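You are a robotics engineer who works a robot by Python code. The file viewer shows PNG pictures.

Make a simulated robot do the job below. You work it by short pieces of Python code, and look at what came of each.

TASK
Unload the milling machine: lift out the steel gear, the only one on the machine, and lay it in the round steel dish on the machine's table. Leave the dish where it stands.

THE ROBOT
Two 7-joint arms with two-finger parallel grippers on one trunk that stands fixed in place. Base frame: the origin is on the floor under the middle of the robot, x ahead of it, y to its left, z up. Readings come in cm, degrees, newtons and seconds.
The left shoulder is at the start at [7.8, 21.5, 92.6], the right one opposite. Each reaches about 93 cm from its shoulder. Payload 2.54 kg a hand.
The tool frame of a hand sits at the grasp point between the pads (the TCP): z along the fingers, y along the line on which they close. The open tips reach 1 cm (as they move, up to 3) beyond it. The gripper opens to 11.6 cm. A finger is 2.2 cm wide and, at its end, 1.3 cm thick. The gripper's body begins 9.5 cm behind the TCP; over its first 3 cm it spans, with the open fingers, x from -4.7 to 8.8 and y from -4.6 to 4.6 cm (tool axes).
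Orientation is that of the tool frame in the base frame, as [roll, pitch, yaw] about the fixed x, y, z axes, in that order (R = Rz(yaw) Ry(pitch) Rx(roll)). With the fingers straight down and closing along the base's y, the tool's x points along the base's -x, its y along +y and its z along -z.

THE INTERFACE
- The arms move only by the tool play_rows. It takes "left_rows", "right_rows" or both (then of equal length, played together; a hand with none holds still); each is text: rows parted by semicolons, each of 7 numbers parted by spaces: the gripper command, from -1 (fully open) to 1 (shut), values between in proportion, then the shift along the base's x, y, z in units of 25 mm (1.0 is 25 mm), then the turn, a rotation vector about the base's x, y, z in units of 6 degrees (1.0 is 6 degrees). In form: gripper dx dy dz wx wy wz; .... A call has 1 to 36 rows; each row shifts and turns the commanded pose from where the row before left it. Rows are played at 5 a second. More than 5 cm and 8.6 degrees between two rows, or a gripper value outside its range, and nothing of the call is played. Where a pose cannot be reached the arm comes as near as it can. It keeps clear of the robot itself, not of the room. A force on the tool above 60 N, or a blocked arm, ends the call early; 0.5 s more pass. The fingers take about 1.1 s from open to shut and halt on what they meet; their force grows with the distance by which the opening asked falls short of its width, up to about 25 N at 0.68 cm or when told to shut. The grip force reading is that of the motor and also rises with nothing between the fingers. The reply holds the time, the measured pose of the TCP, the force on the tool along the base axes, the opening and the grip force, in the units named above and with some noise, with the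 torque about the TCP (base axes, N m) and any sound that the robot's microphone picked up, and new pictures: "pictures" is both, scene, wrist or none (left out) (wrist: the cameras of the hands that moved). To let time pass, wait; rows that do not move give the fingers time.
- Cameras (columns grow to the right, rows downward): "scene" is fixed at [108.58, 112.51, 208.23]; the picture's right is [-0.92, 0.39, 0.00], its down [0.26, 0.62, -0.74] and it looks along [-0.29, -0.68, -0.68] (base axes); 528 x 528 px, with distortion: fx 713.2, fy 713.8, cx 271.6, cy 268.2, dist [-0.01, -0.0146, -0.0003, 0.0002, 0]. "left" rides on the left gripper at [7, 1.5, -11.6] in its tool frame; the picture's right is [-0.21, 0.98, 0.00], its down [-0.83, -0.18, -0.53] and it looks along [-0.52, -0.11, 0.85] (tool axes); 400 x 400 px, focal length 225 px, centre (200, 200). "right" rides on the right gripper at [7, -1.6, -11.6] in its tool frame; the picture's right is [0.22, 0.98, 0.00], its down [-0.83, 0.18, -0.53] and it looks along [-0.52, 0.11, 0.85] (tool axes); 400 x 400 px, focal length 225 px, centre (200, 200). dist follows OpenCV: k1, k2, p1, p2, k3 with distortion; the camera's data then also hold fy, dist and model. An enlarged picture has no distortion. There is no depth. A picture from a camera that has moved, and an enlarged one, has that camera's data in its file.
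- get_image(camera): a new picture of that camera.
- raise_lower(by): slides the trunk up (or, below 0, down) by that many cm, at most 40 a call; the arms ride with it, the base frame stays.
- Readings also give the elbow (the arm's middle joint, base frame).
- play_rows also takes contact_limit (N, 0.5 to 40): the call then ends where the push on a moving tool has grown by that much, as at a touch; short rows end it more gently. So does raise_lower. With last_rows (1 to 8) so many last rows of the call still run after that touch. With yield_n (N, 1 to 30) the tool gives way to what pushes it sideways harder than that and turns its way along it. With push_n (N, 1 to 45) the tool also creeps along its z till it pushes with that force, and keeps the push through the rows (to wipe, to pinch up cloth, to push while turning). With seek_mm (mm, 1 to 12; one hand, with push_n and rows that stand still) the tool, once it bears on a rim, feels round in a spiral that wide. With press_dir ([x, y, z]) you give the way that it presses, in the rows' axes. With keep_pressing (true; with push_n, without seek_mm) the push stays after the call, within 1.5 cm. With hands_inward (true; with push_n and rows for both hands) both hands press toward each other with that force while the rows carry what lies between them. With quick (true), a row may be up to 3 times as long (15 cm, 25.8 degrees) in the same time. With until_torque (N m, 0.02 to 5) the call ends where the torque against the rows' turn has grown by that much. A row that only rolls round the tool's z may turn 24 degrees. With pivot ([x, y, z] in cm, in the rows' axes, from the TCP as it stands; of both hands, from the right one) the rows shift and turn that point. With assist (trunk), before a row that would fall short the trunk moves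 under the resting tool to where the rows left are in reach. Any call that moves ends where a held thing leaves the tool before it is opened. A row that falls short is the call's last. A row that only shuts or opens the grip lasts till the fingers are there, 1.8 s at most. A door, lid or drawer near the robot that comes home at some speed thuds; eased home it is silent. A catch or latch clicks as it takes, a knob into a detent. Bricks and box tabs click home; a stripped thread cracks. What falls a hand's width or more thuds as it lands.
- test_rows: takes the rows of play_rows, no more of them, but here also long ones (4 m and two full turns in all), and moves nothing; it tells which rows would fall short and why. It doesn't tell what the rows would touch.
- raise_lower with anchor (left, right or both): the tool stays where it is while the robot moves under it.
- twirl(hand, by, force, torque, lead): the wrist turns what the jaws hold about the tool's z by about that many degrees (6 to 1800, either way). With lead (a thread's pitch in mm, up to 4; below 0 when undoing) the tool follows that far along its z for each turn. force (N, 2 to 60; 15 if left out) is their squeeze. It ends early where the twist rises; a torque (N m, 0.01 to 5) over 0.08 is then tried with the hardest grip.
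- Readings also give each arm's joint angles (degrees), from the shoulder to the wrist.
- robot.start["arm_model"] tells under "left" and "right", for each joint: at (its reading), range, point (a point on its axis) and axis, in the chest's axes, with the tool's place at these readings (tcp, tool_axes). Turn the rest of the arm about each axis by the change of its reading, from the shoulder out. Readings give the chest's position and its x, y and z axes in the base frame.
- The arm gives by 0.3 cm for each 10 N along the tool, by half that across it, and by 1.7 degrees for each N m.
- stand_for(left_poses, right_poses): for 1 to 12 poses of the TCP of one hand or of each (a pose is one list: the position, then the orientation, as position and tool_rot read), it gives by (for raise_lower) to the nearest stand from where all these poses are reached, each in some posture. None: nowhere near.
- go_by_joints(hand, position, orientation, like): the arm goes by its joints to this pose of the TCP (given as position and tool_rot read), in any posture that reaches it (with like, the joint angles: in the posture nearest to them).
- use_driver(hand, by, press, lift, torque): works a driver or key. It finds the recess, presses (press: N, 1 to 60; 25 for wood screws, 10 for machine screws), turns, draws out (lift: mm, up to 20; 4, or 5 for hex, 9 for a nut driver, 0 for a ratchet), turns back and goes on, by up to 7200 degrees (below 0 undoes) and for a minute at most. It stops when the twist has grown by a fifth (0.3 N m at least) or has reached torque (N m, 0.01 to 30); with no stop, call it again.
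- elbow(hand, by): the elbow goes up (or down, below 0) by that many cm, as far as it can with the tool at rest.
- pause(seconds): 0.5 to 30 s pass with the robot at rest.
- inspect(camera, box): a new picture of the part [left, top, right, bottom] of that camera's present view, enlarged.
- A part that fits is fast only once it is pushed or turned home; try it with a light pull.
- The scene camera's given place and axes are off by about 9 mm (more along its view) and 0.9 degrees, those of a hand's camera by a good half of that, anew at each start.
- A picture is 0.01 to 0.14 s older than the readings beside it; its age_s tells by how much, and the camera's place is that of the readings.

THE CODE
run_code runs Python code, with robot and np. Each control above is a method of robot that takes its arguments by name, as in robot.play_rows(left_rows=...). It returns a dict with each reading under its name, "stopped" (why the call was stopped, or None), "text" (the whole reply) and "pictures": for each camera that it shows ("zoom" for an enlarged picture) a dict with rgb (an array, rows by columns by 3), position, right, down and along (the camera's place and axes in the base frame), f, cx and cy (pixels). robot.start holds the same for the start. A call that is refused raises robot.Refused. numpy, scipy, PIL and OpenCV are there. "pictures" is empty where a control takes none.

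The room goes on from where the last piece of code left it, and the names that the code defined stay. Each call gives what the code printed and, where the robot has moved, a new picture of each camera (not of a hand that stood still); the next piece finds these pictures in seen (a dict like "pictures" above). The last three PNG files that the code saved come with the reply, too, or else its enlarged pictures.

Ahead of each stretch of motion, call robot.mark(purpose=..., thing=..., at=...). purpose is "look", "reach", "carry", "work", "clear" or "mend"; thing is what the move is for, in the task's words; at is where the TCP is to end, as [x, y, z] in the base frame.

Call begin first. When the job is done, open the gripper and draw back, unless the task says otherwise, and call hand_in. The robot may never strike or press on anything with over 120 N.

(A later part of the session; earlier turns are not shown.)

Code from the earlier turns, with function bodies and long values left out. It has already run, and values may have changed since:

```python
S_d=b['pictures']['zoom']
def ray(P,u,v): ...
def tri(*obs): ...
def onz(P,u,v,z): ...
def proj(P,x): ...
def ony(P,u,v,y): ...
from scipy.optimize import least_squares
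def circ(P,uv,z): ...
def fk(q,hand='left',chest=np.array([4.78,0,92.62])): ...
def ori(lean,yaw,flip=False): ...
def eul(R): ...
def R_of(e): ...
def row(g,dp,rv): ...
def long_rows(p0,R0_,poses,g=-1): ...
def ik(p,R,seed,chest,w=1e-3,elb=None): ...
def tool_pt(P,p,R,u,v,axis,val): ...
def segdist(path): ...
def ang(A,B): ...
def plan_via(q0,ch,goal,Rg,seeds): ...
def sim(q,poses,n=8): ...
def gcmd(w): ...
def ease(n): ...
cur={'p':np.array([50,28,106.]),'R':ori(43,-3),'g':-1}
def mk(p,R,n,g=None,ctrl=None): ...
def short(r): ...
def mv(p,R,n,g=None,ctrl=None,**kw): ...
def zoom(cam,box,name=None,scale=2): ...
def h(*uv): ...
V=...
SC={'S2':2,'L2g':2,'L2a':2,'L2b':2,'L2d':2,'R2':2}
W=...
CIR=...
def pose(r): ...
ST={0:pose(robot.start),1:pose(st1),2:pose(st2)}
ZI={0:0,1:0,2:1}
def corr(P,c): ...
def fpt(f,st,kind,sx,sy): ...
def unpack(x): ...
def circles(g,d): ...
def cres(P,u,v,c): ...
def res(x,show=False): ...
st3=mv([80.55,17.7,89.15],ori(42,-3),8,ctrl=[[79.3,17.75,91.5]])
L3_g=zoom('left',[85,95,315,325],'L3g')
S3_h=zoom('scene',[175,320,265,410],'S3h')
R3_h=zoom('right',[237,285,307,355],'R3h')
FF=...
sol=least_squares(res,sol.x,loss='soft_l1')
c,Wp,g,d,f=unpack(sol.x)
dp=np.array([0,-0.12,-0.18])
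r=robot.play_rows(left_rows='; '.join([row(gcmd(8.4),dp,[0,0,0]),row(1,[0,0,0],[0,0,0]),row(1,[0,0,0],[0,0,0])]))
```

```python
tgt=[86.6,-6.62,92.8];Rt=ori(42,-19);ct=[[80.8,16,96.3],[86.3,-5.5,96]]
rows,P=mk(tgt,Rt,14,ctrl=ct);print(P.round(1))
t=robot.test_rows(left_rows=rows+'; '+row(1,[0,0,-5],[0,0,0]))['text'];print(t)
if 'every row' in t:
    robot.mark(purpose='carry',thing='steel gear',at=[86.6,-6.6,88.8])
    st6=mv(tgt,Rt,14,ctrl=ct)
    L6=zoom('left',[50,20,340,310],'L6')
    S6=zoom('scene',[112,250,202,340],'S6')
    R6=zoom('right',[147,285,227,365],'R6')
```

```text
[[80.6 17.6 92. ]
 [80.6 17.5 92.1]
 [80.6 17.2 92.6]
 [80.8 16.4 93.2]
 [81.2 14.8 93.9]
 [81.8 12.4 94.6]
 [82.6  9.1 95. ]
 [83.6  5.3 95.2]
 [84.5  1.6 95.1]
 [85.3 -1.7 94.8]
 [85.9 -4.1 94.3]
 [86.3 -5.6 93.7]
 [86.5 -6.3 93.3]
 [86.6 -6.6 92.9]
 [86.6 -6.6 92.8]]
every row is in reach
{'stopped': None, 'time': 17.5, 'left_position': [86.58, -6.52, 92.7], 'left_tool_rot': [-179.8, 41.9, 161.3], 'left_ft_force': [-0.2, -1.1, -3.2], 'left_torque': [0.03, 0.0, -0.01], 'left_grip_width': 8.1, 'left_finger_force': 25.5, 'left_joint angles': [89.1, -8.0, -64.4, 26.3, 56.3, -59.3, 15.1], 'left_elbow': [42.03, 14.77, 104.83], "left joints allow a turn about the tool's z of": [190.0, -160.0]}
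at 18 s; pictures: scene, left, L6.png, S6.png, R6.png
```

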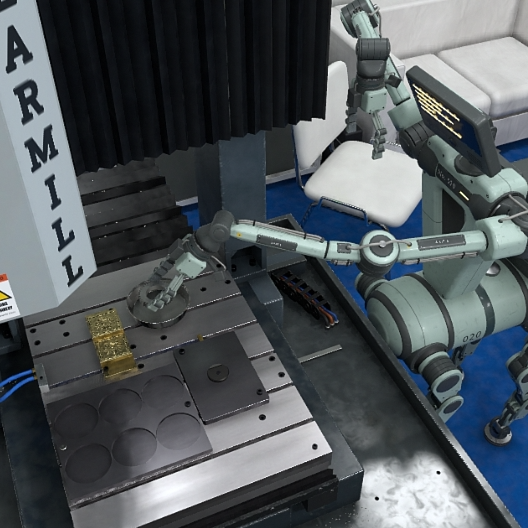

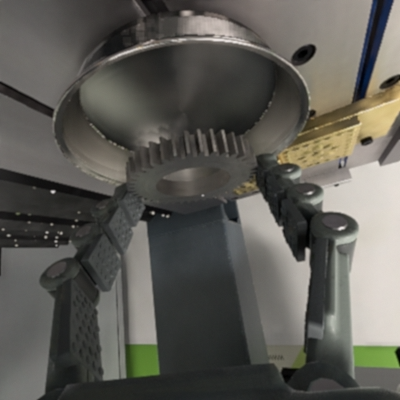

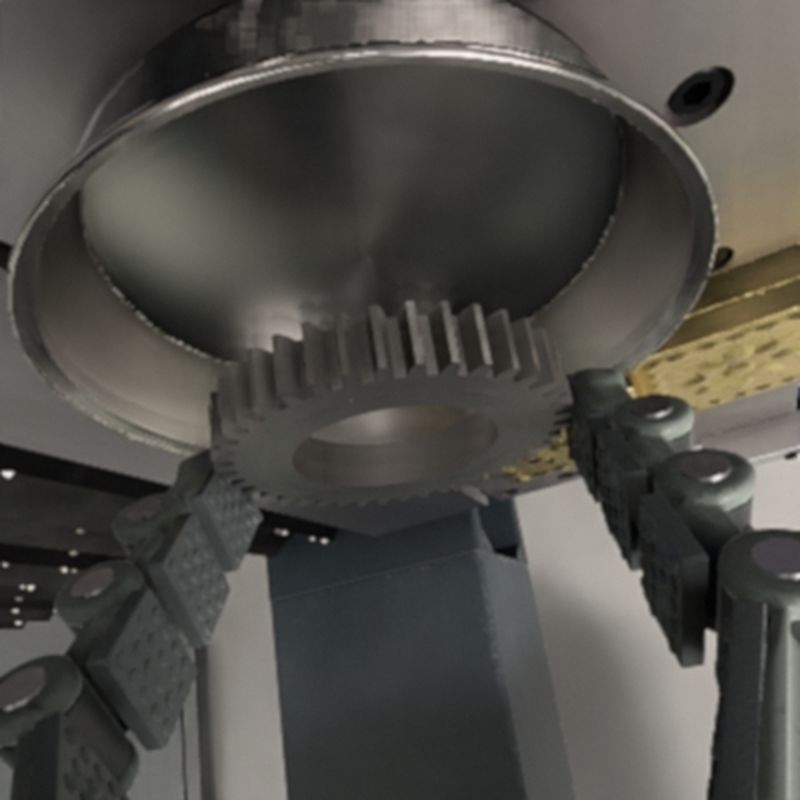

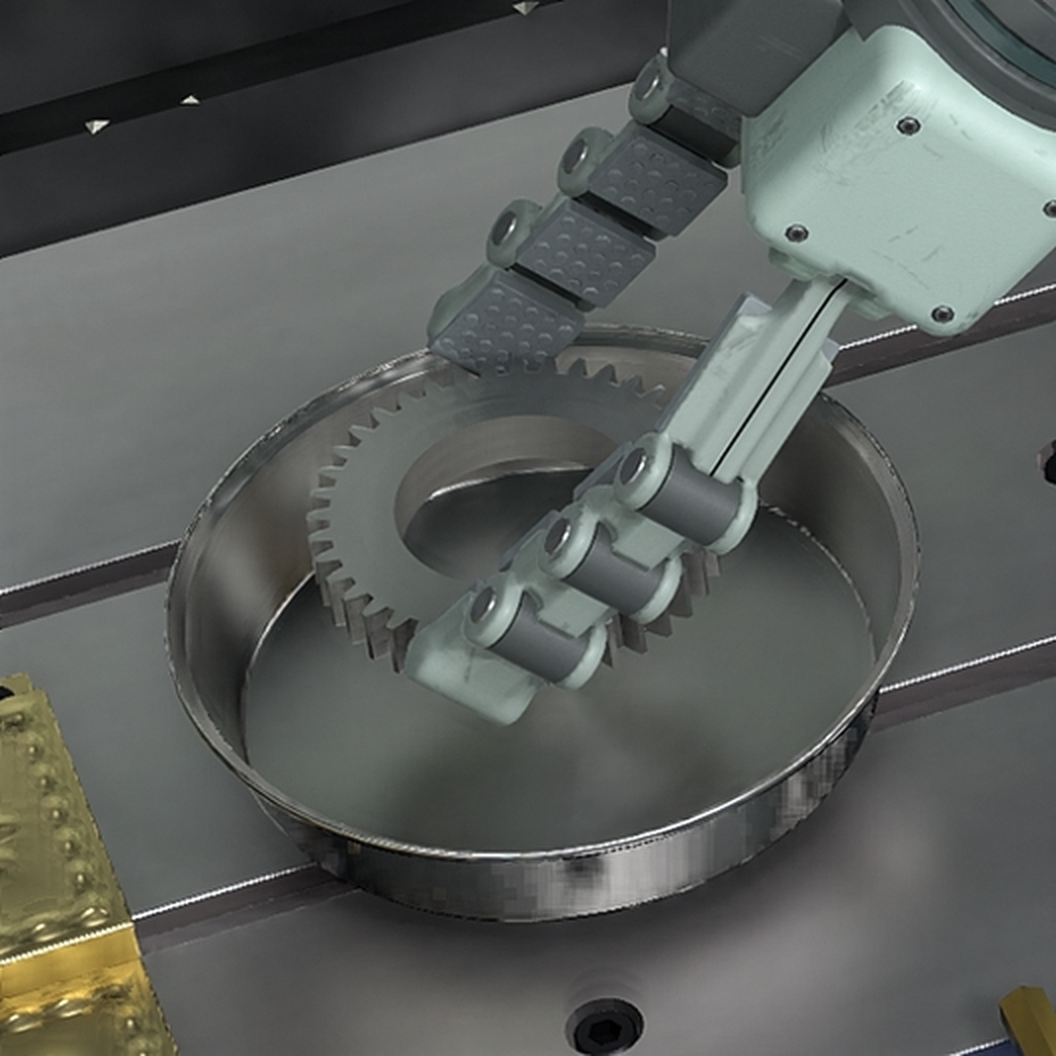

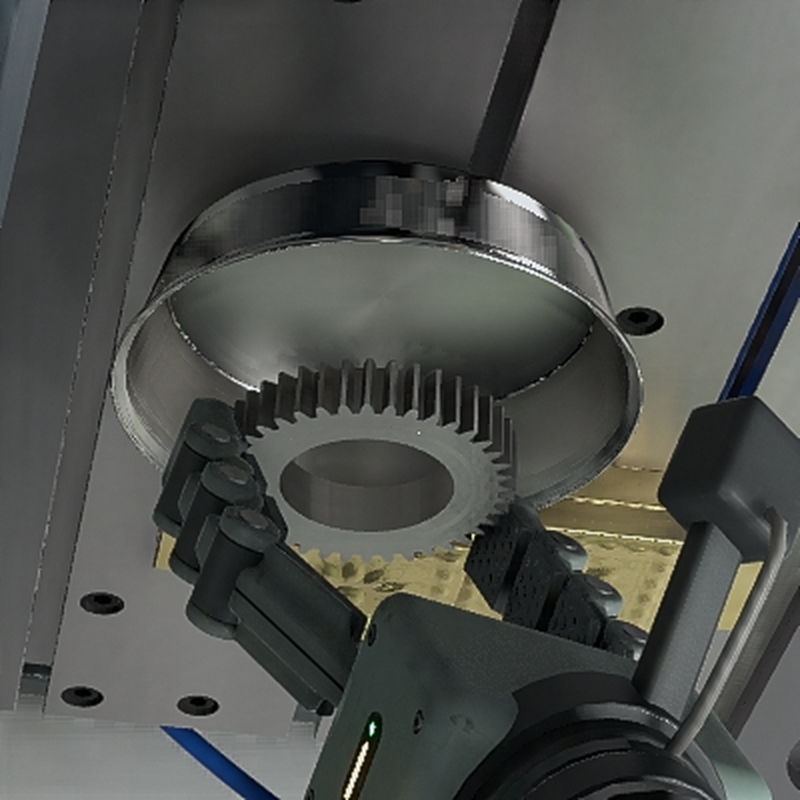

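```python
Q6=corr(L6,c[1])
rim6=h((7,290),(718,235),(60,402),(170,458),(680,325),(670,125),(400,42),(200,85),(60,180))
fl6=h((81,205),(110,280),(200,354),(624,150),(600,245),(550,303))
print('rim',circ(Q6,rim6,d[2]),'floor',circ(Q6,fl6,d[4]),'centre',onz(Q6,367/2,257/2,d[4]))
gb=tri((corr(S6,c[0]),516/2,499/2),(corr(R6,c[2]),367/2,485/2));print('gear top centre',gb)
print('gear bore L',circ(Q6,h((292,463),(497,428),(410,405),(380,487)),92.0))
print('floor centre',tri((Q6,367/2,257/2),(corr(S_d,c[0]),262,300),(corr(R6,c[2]),384/2,298/2)))
```

```text
rim (array([86.6 , -6.44,  7.61]), np.float64(0.08)) floor (array([86.47, -6.31,  6.33]), np.float64(0.04)) centre [86.54 -6.34 86.75]
gear top centre (array([86.48, -6.6 , 92.02]), [0.01, 0.01])
gear bore L (array([86.79, -6.49,  2.42]), np.float64(0.03))
floor centre (array([86.33, -6.38, 86.87]), [0.13, 0.08, 0.1])
at 18 s; pictures: none, as the robot has not moved
```

```python
robot.mark(purpose='carry',thing='steel gear',at=[86.75,-6.65,88.75])
dz=[.3,.5,.5,.5,.5,.45,.35,.25,.2,.15,.12,.1,.1,.1,.1,.1,.1,.1]
rows='; '.join(row(1,[0.05 if i<3 else 0,-0.015 if i<3 else 0,-z],[0,0,0]) for i,z in enumerate(dz))
r=robot.play_rows(left_rows=rows,contact_limit=3);print(r['text']);st7=r
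L7=zoom('left',[30,50,350,370],'L7')
S7=zoom('scene',[112,250,202,340],'S7')
R7=zoom('right',[147,285,227,365],'R7')
```

```text
time: 20.9
left_position: [86.76, -6.67, 89.04]
left_tool_rot: [-179.8, 41.9, 161.3]
left_ft_force: [-0.3, -0.7, -2.0]
left_torque: [0.05, 0.03, 0.01]
left_grip_width: 8.1
left_finger_force: 24.5
left_joint angles: [85.7, -8.0, -64.8, 26.5, 54.5, -56.4, 15.6]
left_elbow: [42.31, 14.86, 102.65]
right_position: [30.39, -13.68, 113.96]
right_tool_rot: [179.8, 0.1, 179.9]
right_ft_force: [0.1, -0.3, 0.1]
right_torque: [-0.02, 0.02, 0.01]
right_grip_width: 11.64
right_finger_force: 0.1
right_joint angles: [162.6, 42.9, -110.5, 114.9, -31.0, 99.3, -112.9]
right_elbow: [16.13, -43.79, 130.13]
left joints allow a turn about the tool's z of: [190.0, -160.0]
trunk travel left (down, up): [-28.4, 0.5]
chest position: [4.79, -0.04, 104.62]
chest axes: [[1.0, 0.0, -0.0003], [0.0, 1.0, 0.0], [0.0003, 0.0, 1.0]]
stopped in row 14 (left hand): the force on the tool changed by as much as was asked; the commanded pose now lies on the row's line, as far along as the tool got
at 21 s; pictures: scene, left, L7.png, S7.png, R7.png
```

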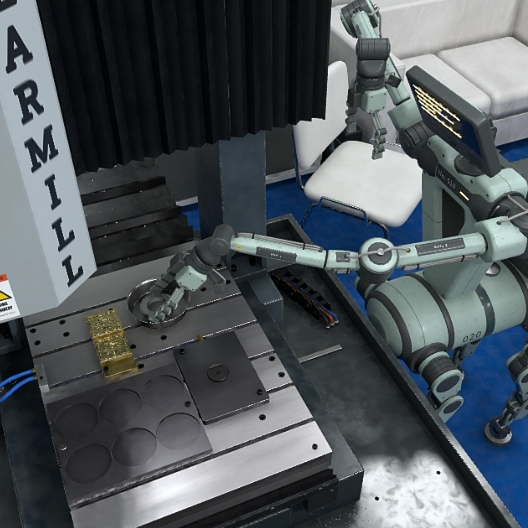

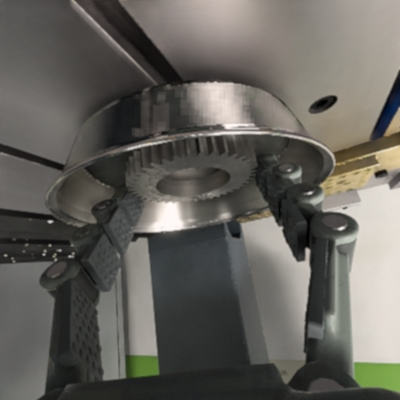

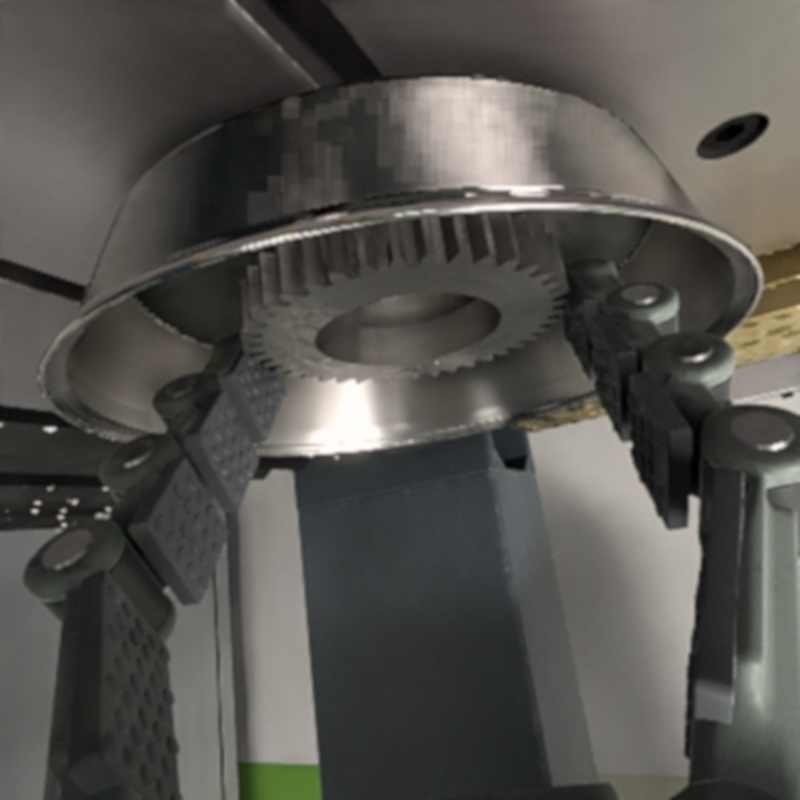

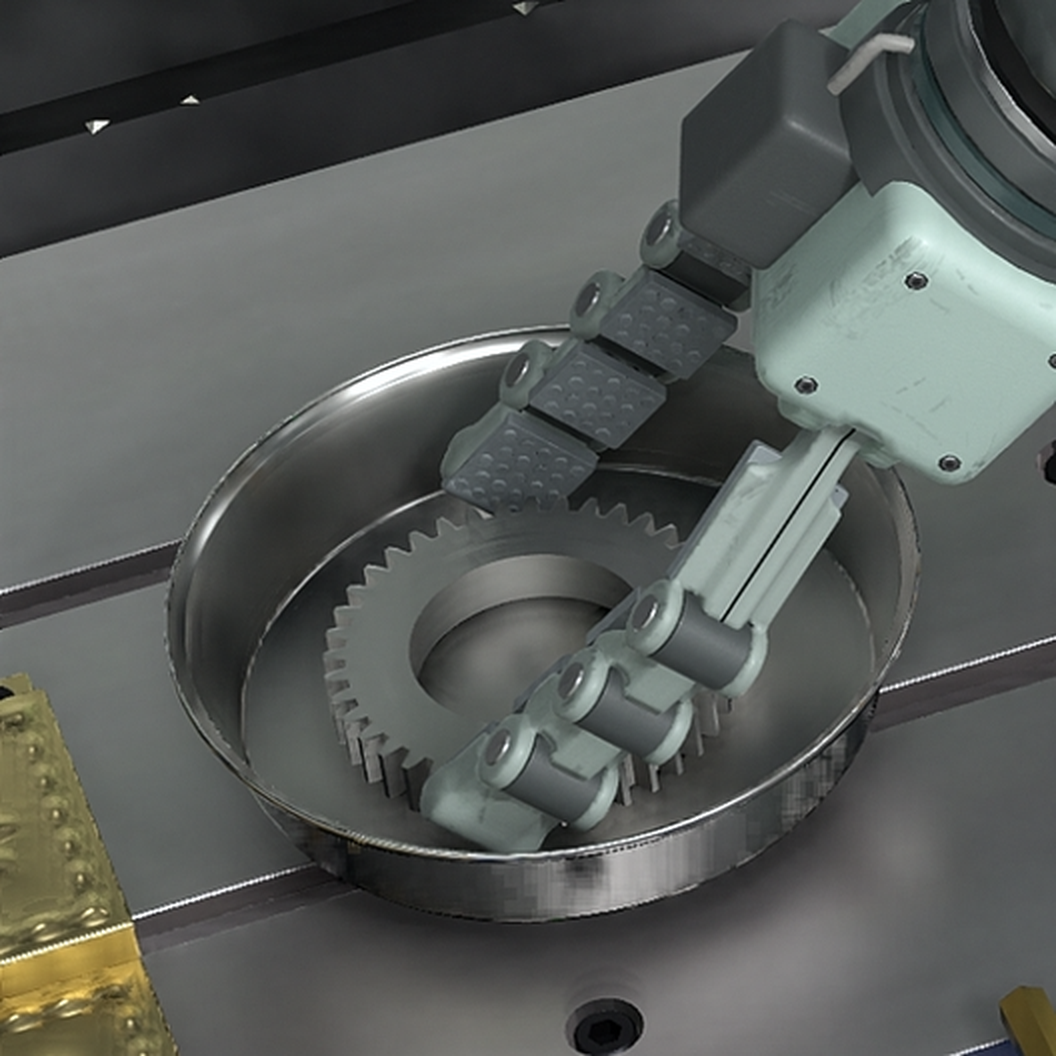

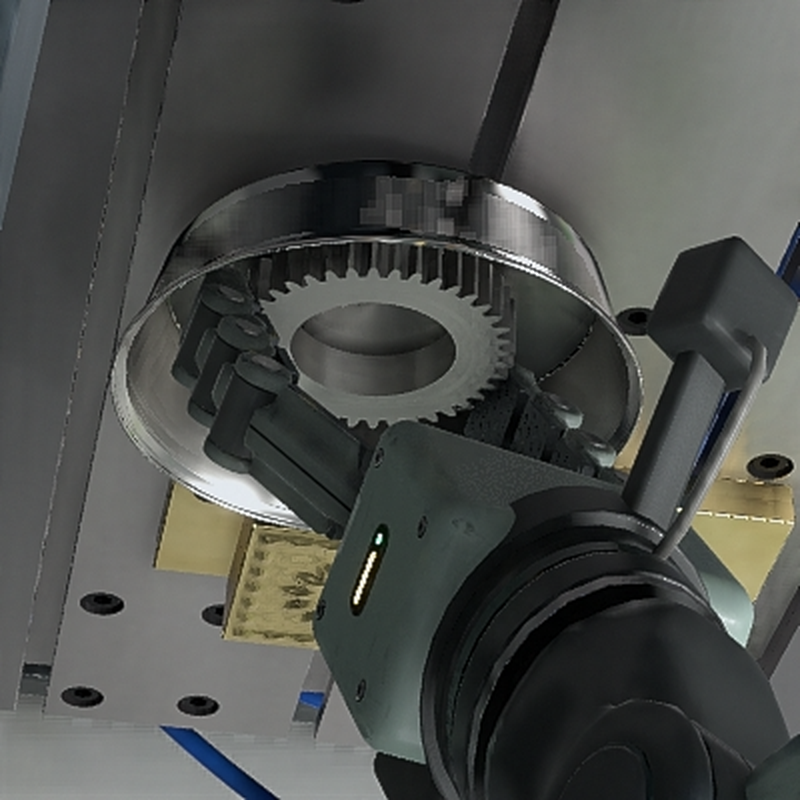

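```python
robot.mark(purpose='clear',thing='steel gear',at=[64,5,105])
r=robot.play_rows(left_rows='; '.join([row(gcmd(8.85),[0,0,0],[0,0,0])]*2));short(r)
cur.update(p=np.array(r['left_position']),g=gcmd(8.85))
L8=zoom('left',[30,50,350,370],'L8')
S8=zoom('scene',[112,250,202,340],'S8')
```

```text
{'stopped': None, 'time': 21.8, 'left_position': [86.76, -6.69, 89.06], 'left_tool_rot': [-179.8, 42.2, 161.2], 'left_ft_force': [0.6, -1.2, -0.6], 'left_mean force': [-0.02, 0.18, -0.84], 'left_torque': [-0.01, 0.03, -0.02], 'left_grip_width': 8.79, 'left_finger_force': 0.0, 'left_joint angles': [85.7, -8.0, -64.8, 26.3, 54.5, -56.3, 15.5], 'left_elbow': [42.08, 14.76, 103.07], "left joints allow a turn about the tool's z of": [190.0, -160.0]}
at 22 s; pictures: scene, left, L8.png, S8.png
```

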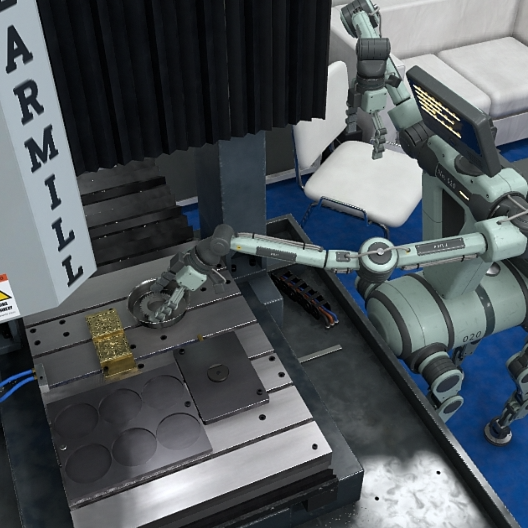

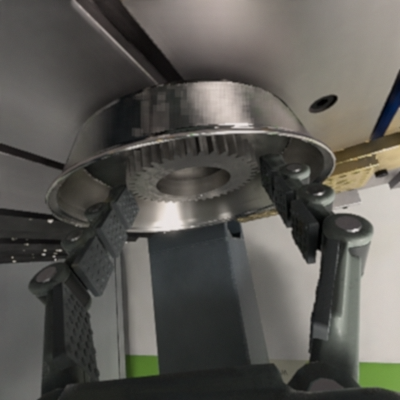

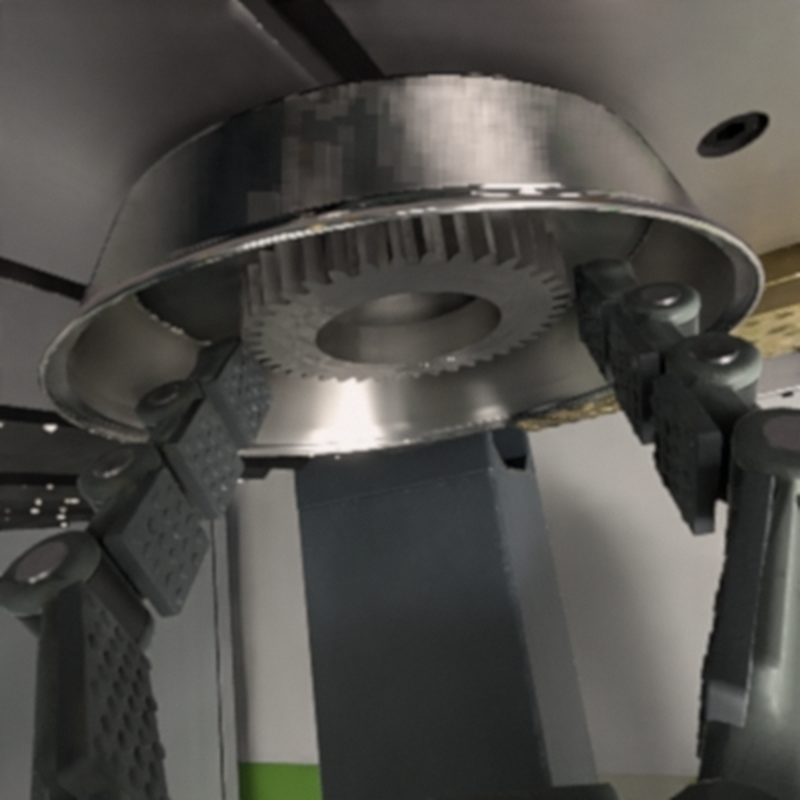

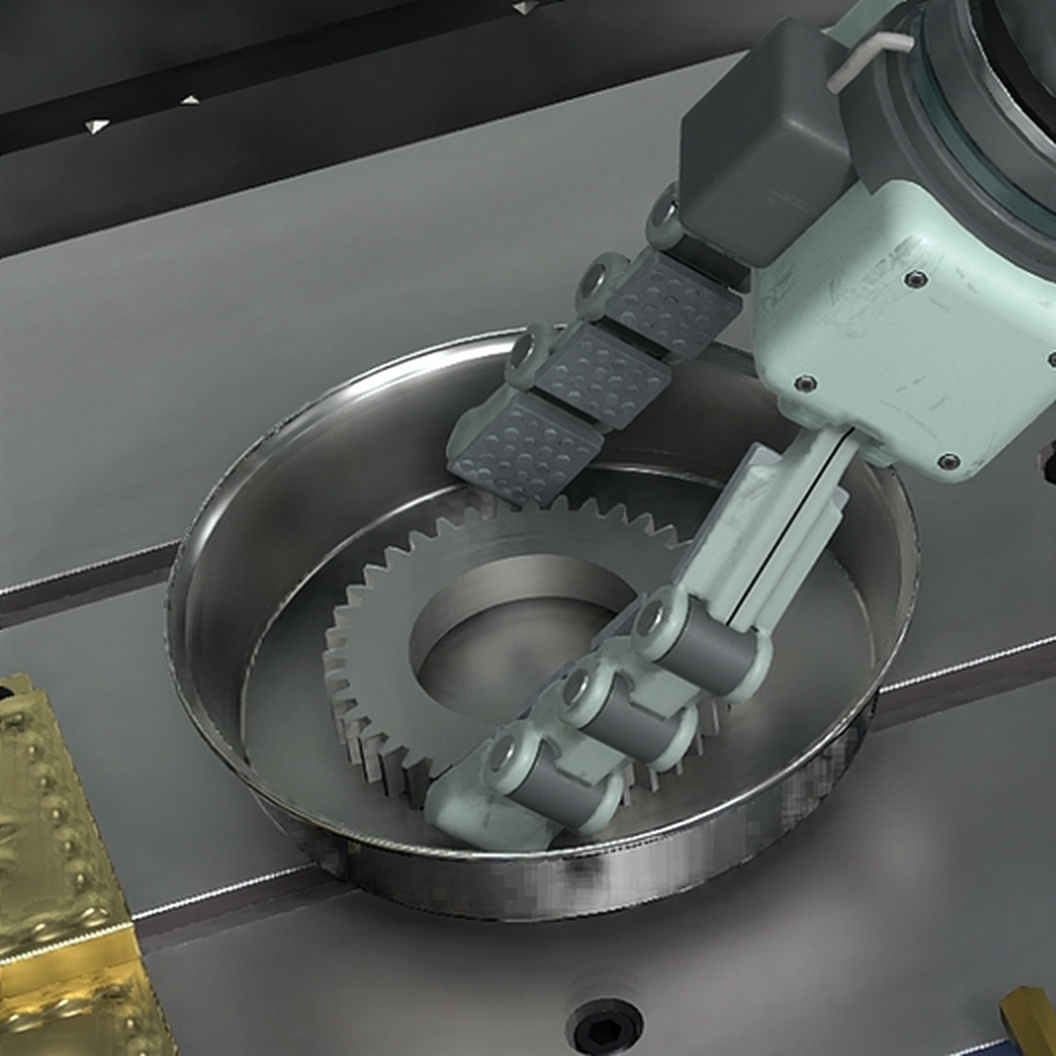

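```python
tgt=[66,7,100];Rt=ori(42,-14);ct=[[86.6,-6.65,97.5],[82,-4.5,98]]
rows,P=mk(tgt,Rt,15,ctrl=ct);print(P.round(1))
rl=rows.split('; ')
rl=[(' '.join(['-1']+x.split()[1:]) if P[i][2]>93.5 else x) for i,x in enumerate(rl)]
rows='; '.join(rl);print(np.linalg.norm(np.diff(P,axis=0),axis=1).max())
t=robot.test_rows(left_rows=rows)['text'];print(t)
if 'every row' in t:
    robot.mark(purpose='clear',thing='steel gear',at=tgt)
    r=robot.play_rows(left_rows=rows);print(r['text'])
    S9=zoom('scene',[100,240,220,360],'S9')
    R9=zoom('right',[145,280,225,360],'R9')
```

```text
[[ 86.8  -6.7  89.1]
 [ 86.8  -6.7  89.3]
 [ 86.7  -6.7  90.1]
 [ 86.6  -6.6  91.3]
 [ 86.3  -6.5  92.6]
 [ 85.7  -6.2  94. ]
 [ 84.7  -5.6  95.4]
 [ 83.3  -4.7  96.5]
 [ 81.3  -3.5  97.4]
 [ 78.8  -1.9  98.1]
 [ 76.    0.   98.6]
 [ 73.    2.   99.1]
 [ 70.3   4.   99.5]
 [ 68.    5.6  99.7]
 [ 66.5   6.6  99.9]
 [ 66.    7.  100. ]]
3.587407000980803
every row is in reach
time: 25.2
left_position: [65.94, 7.12, 99.76]
left_tool_rot: [179.9, 42.2, 166.1]
left_ft_force: [-0.1, 0.6, -0.2]
left_torque: [0.03, 0.0, 0.04]
left_grip_width: 11.61
left_finger_force: 0.0
left_joint angles: [82.1, 31.9, -59.2, 103.6, 55.5, -90.4, 47.3]
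left_elbow: [38.18, 38.55, 101.6]
right_position: [30.37, -13.67, 113.97]
right_tool_rot: [179.8, 0.1, 179.9]
right_ft_force: [-0.3, 0.2, 0.4]
right_torque: [-0.01, -0.01, -0.03]
right_grip_width: 11.64
right_finger_force: 0.1
right_joint angles: [162.5, 43.0, -110.5, 115.1, -31.0, 99.1, -112.8]
right_elbow: [16.76, -43.9, 130.25]
left joints allow a turn about the tool's z of: [230.0, -160.0]
trunk travel left (down, up): [-28.4, 0.5]
chest position: [4.79, 0.01, 104.85]
chest axes: [[1.0, 0.0001, 0.0], [-0.0001, 1.0, 0.0], [0.0, 0.0, 1.0]]
at 25 s; pictures: scene, left, S9.png, R9.png
```

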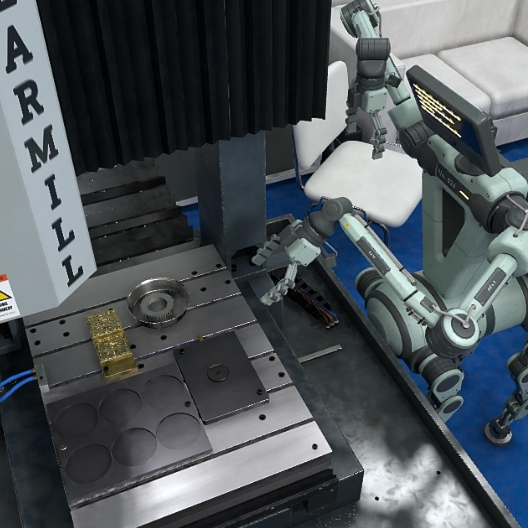

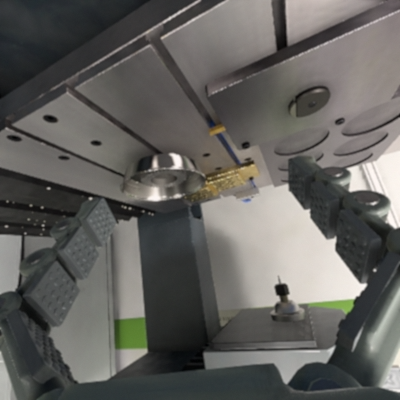

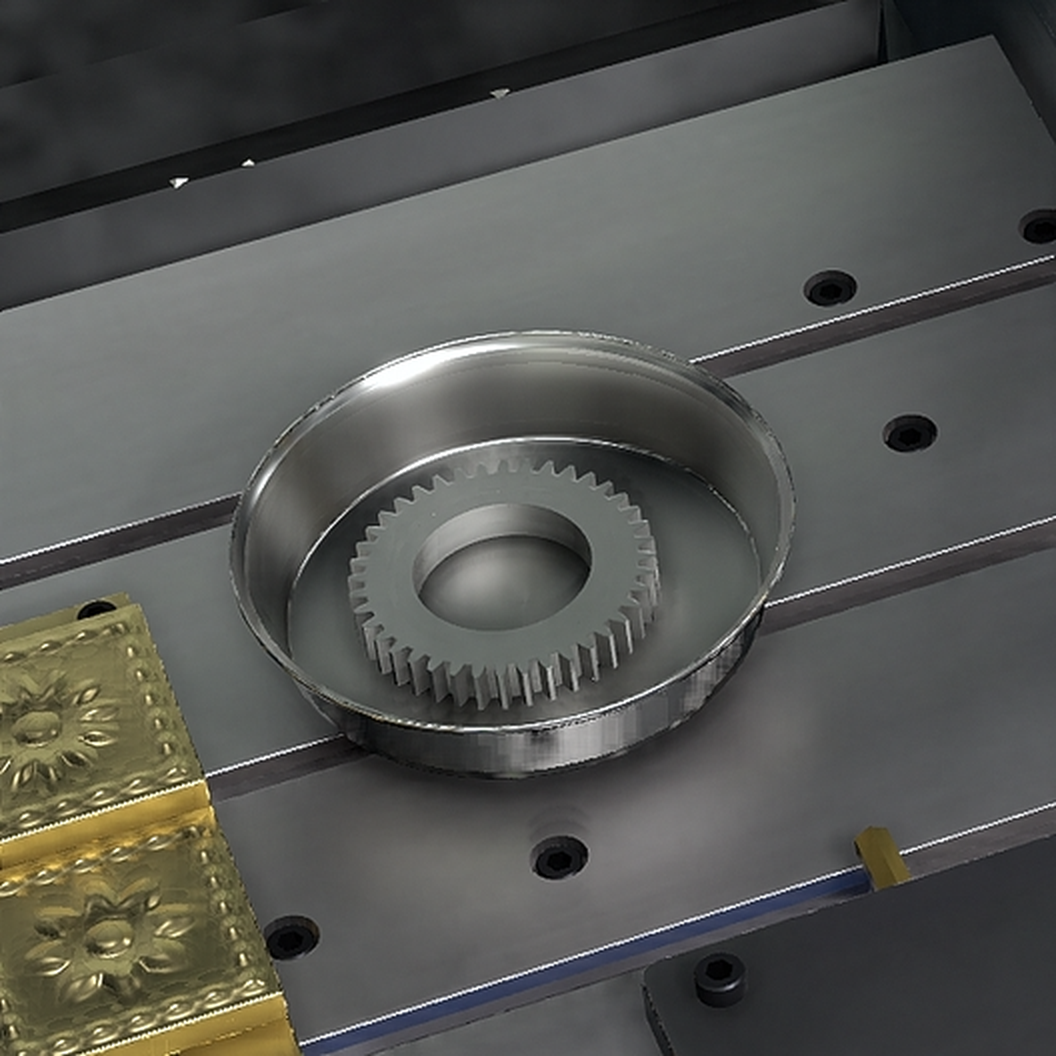

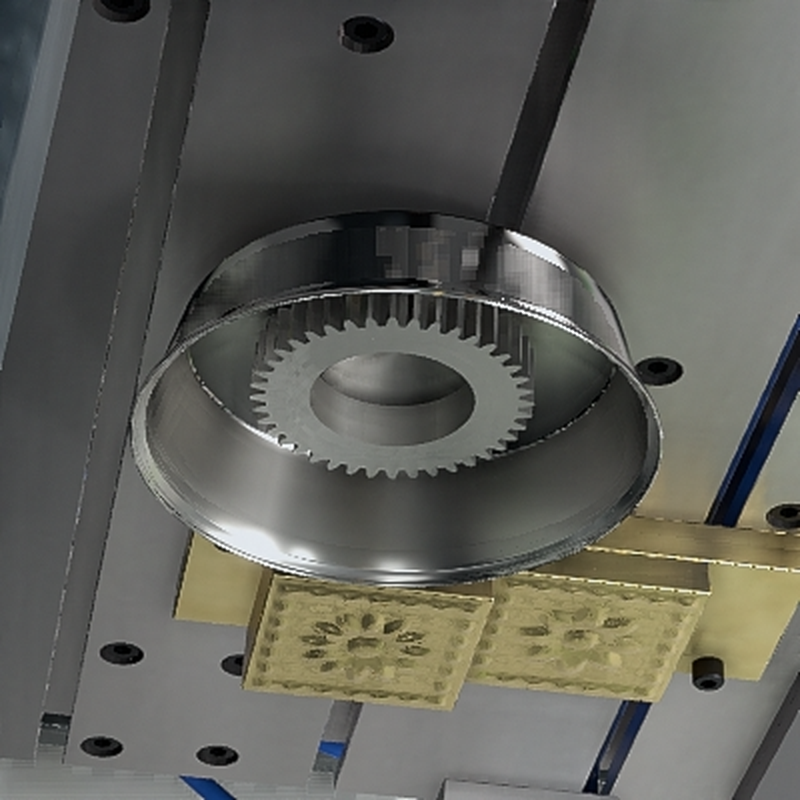

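Request:
hand_in()

```text
Handed in.
```

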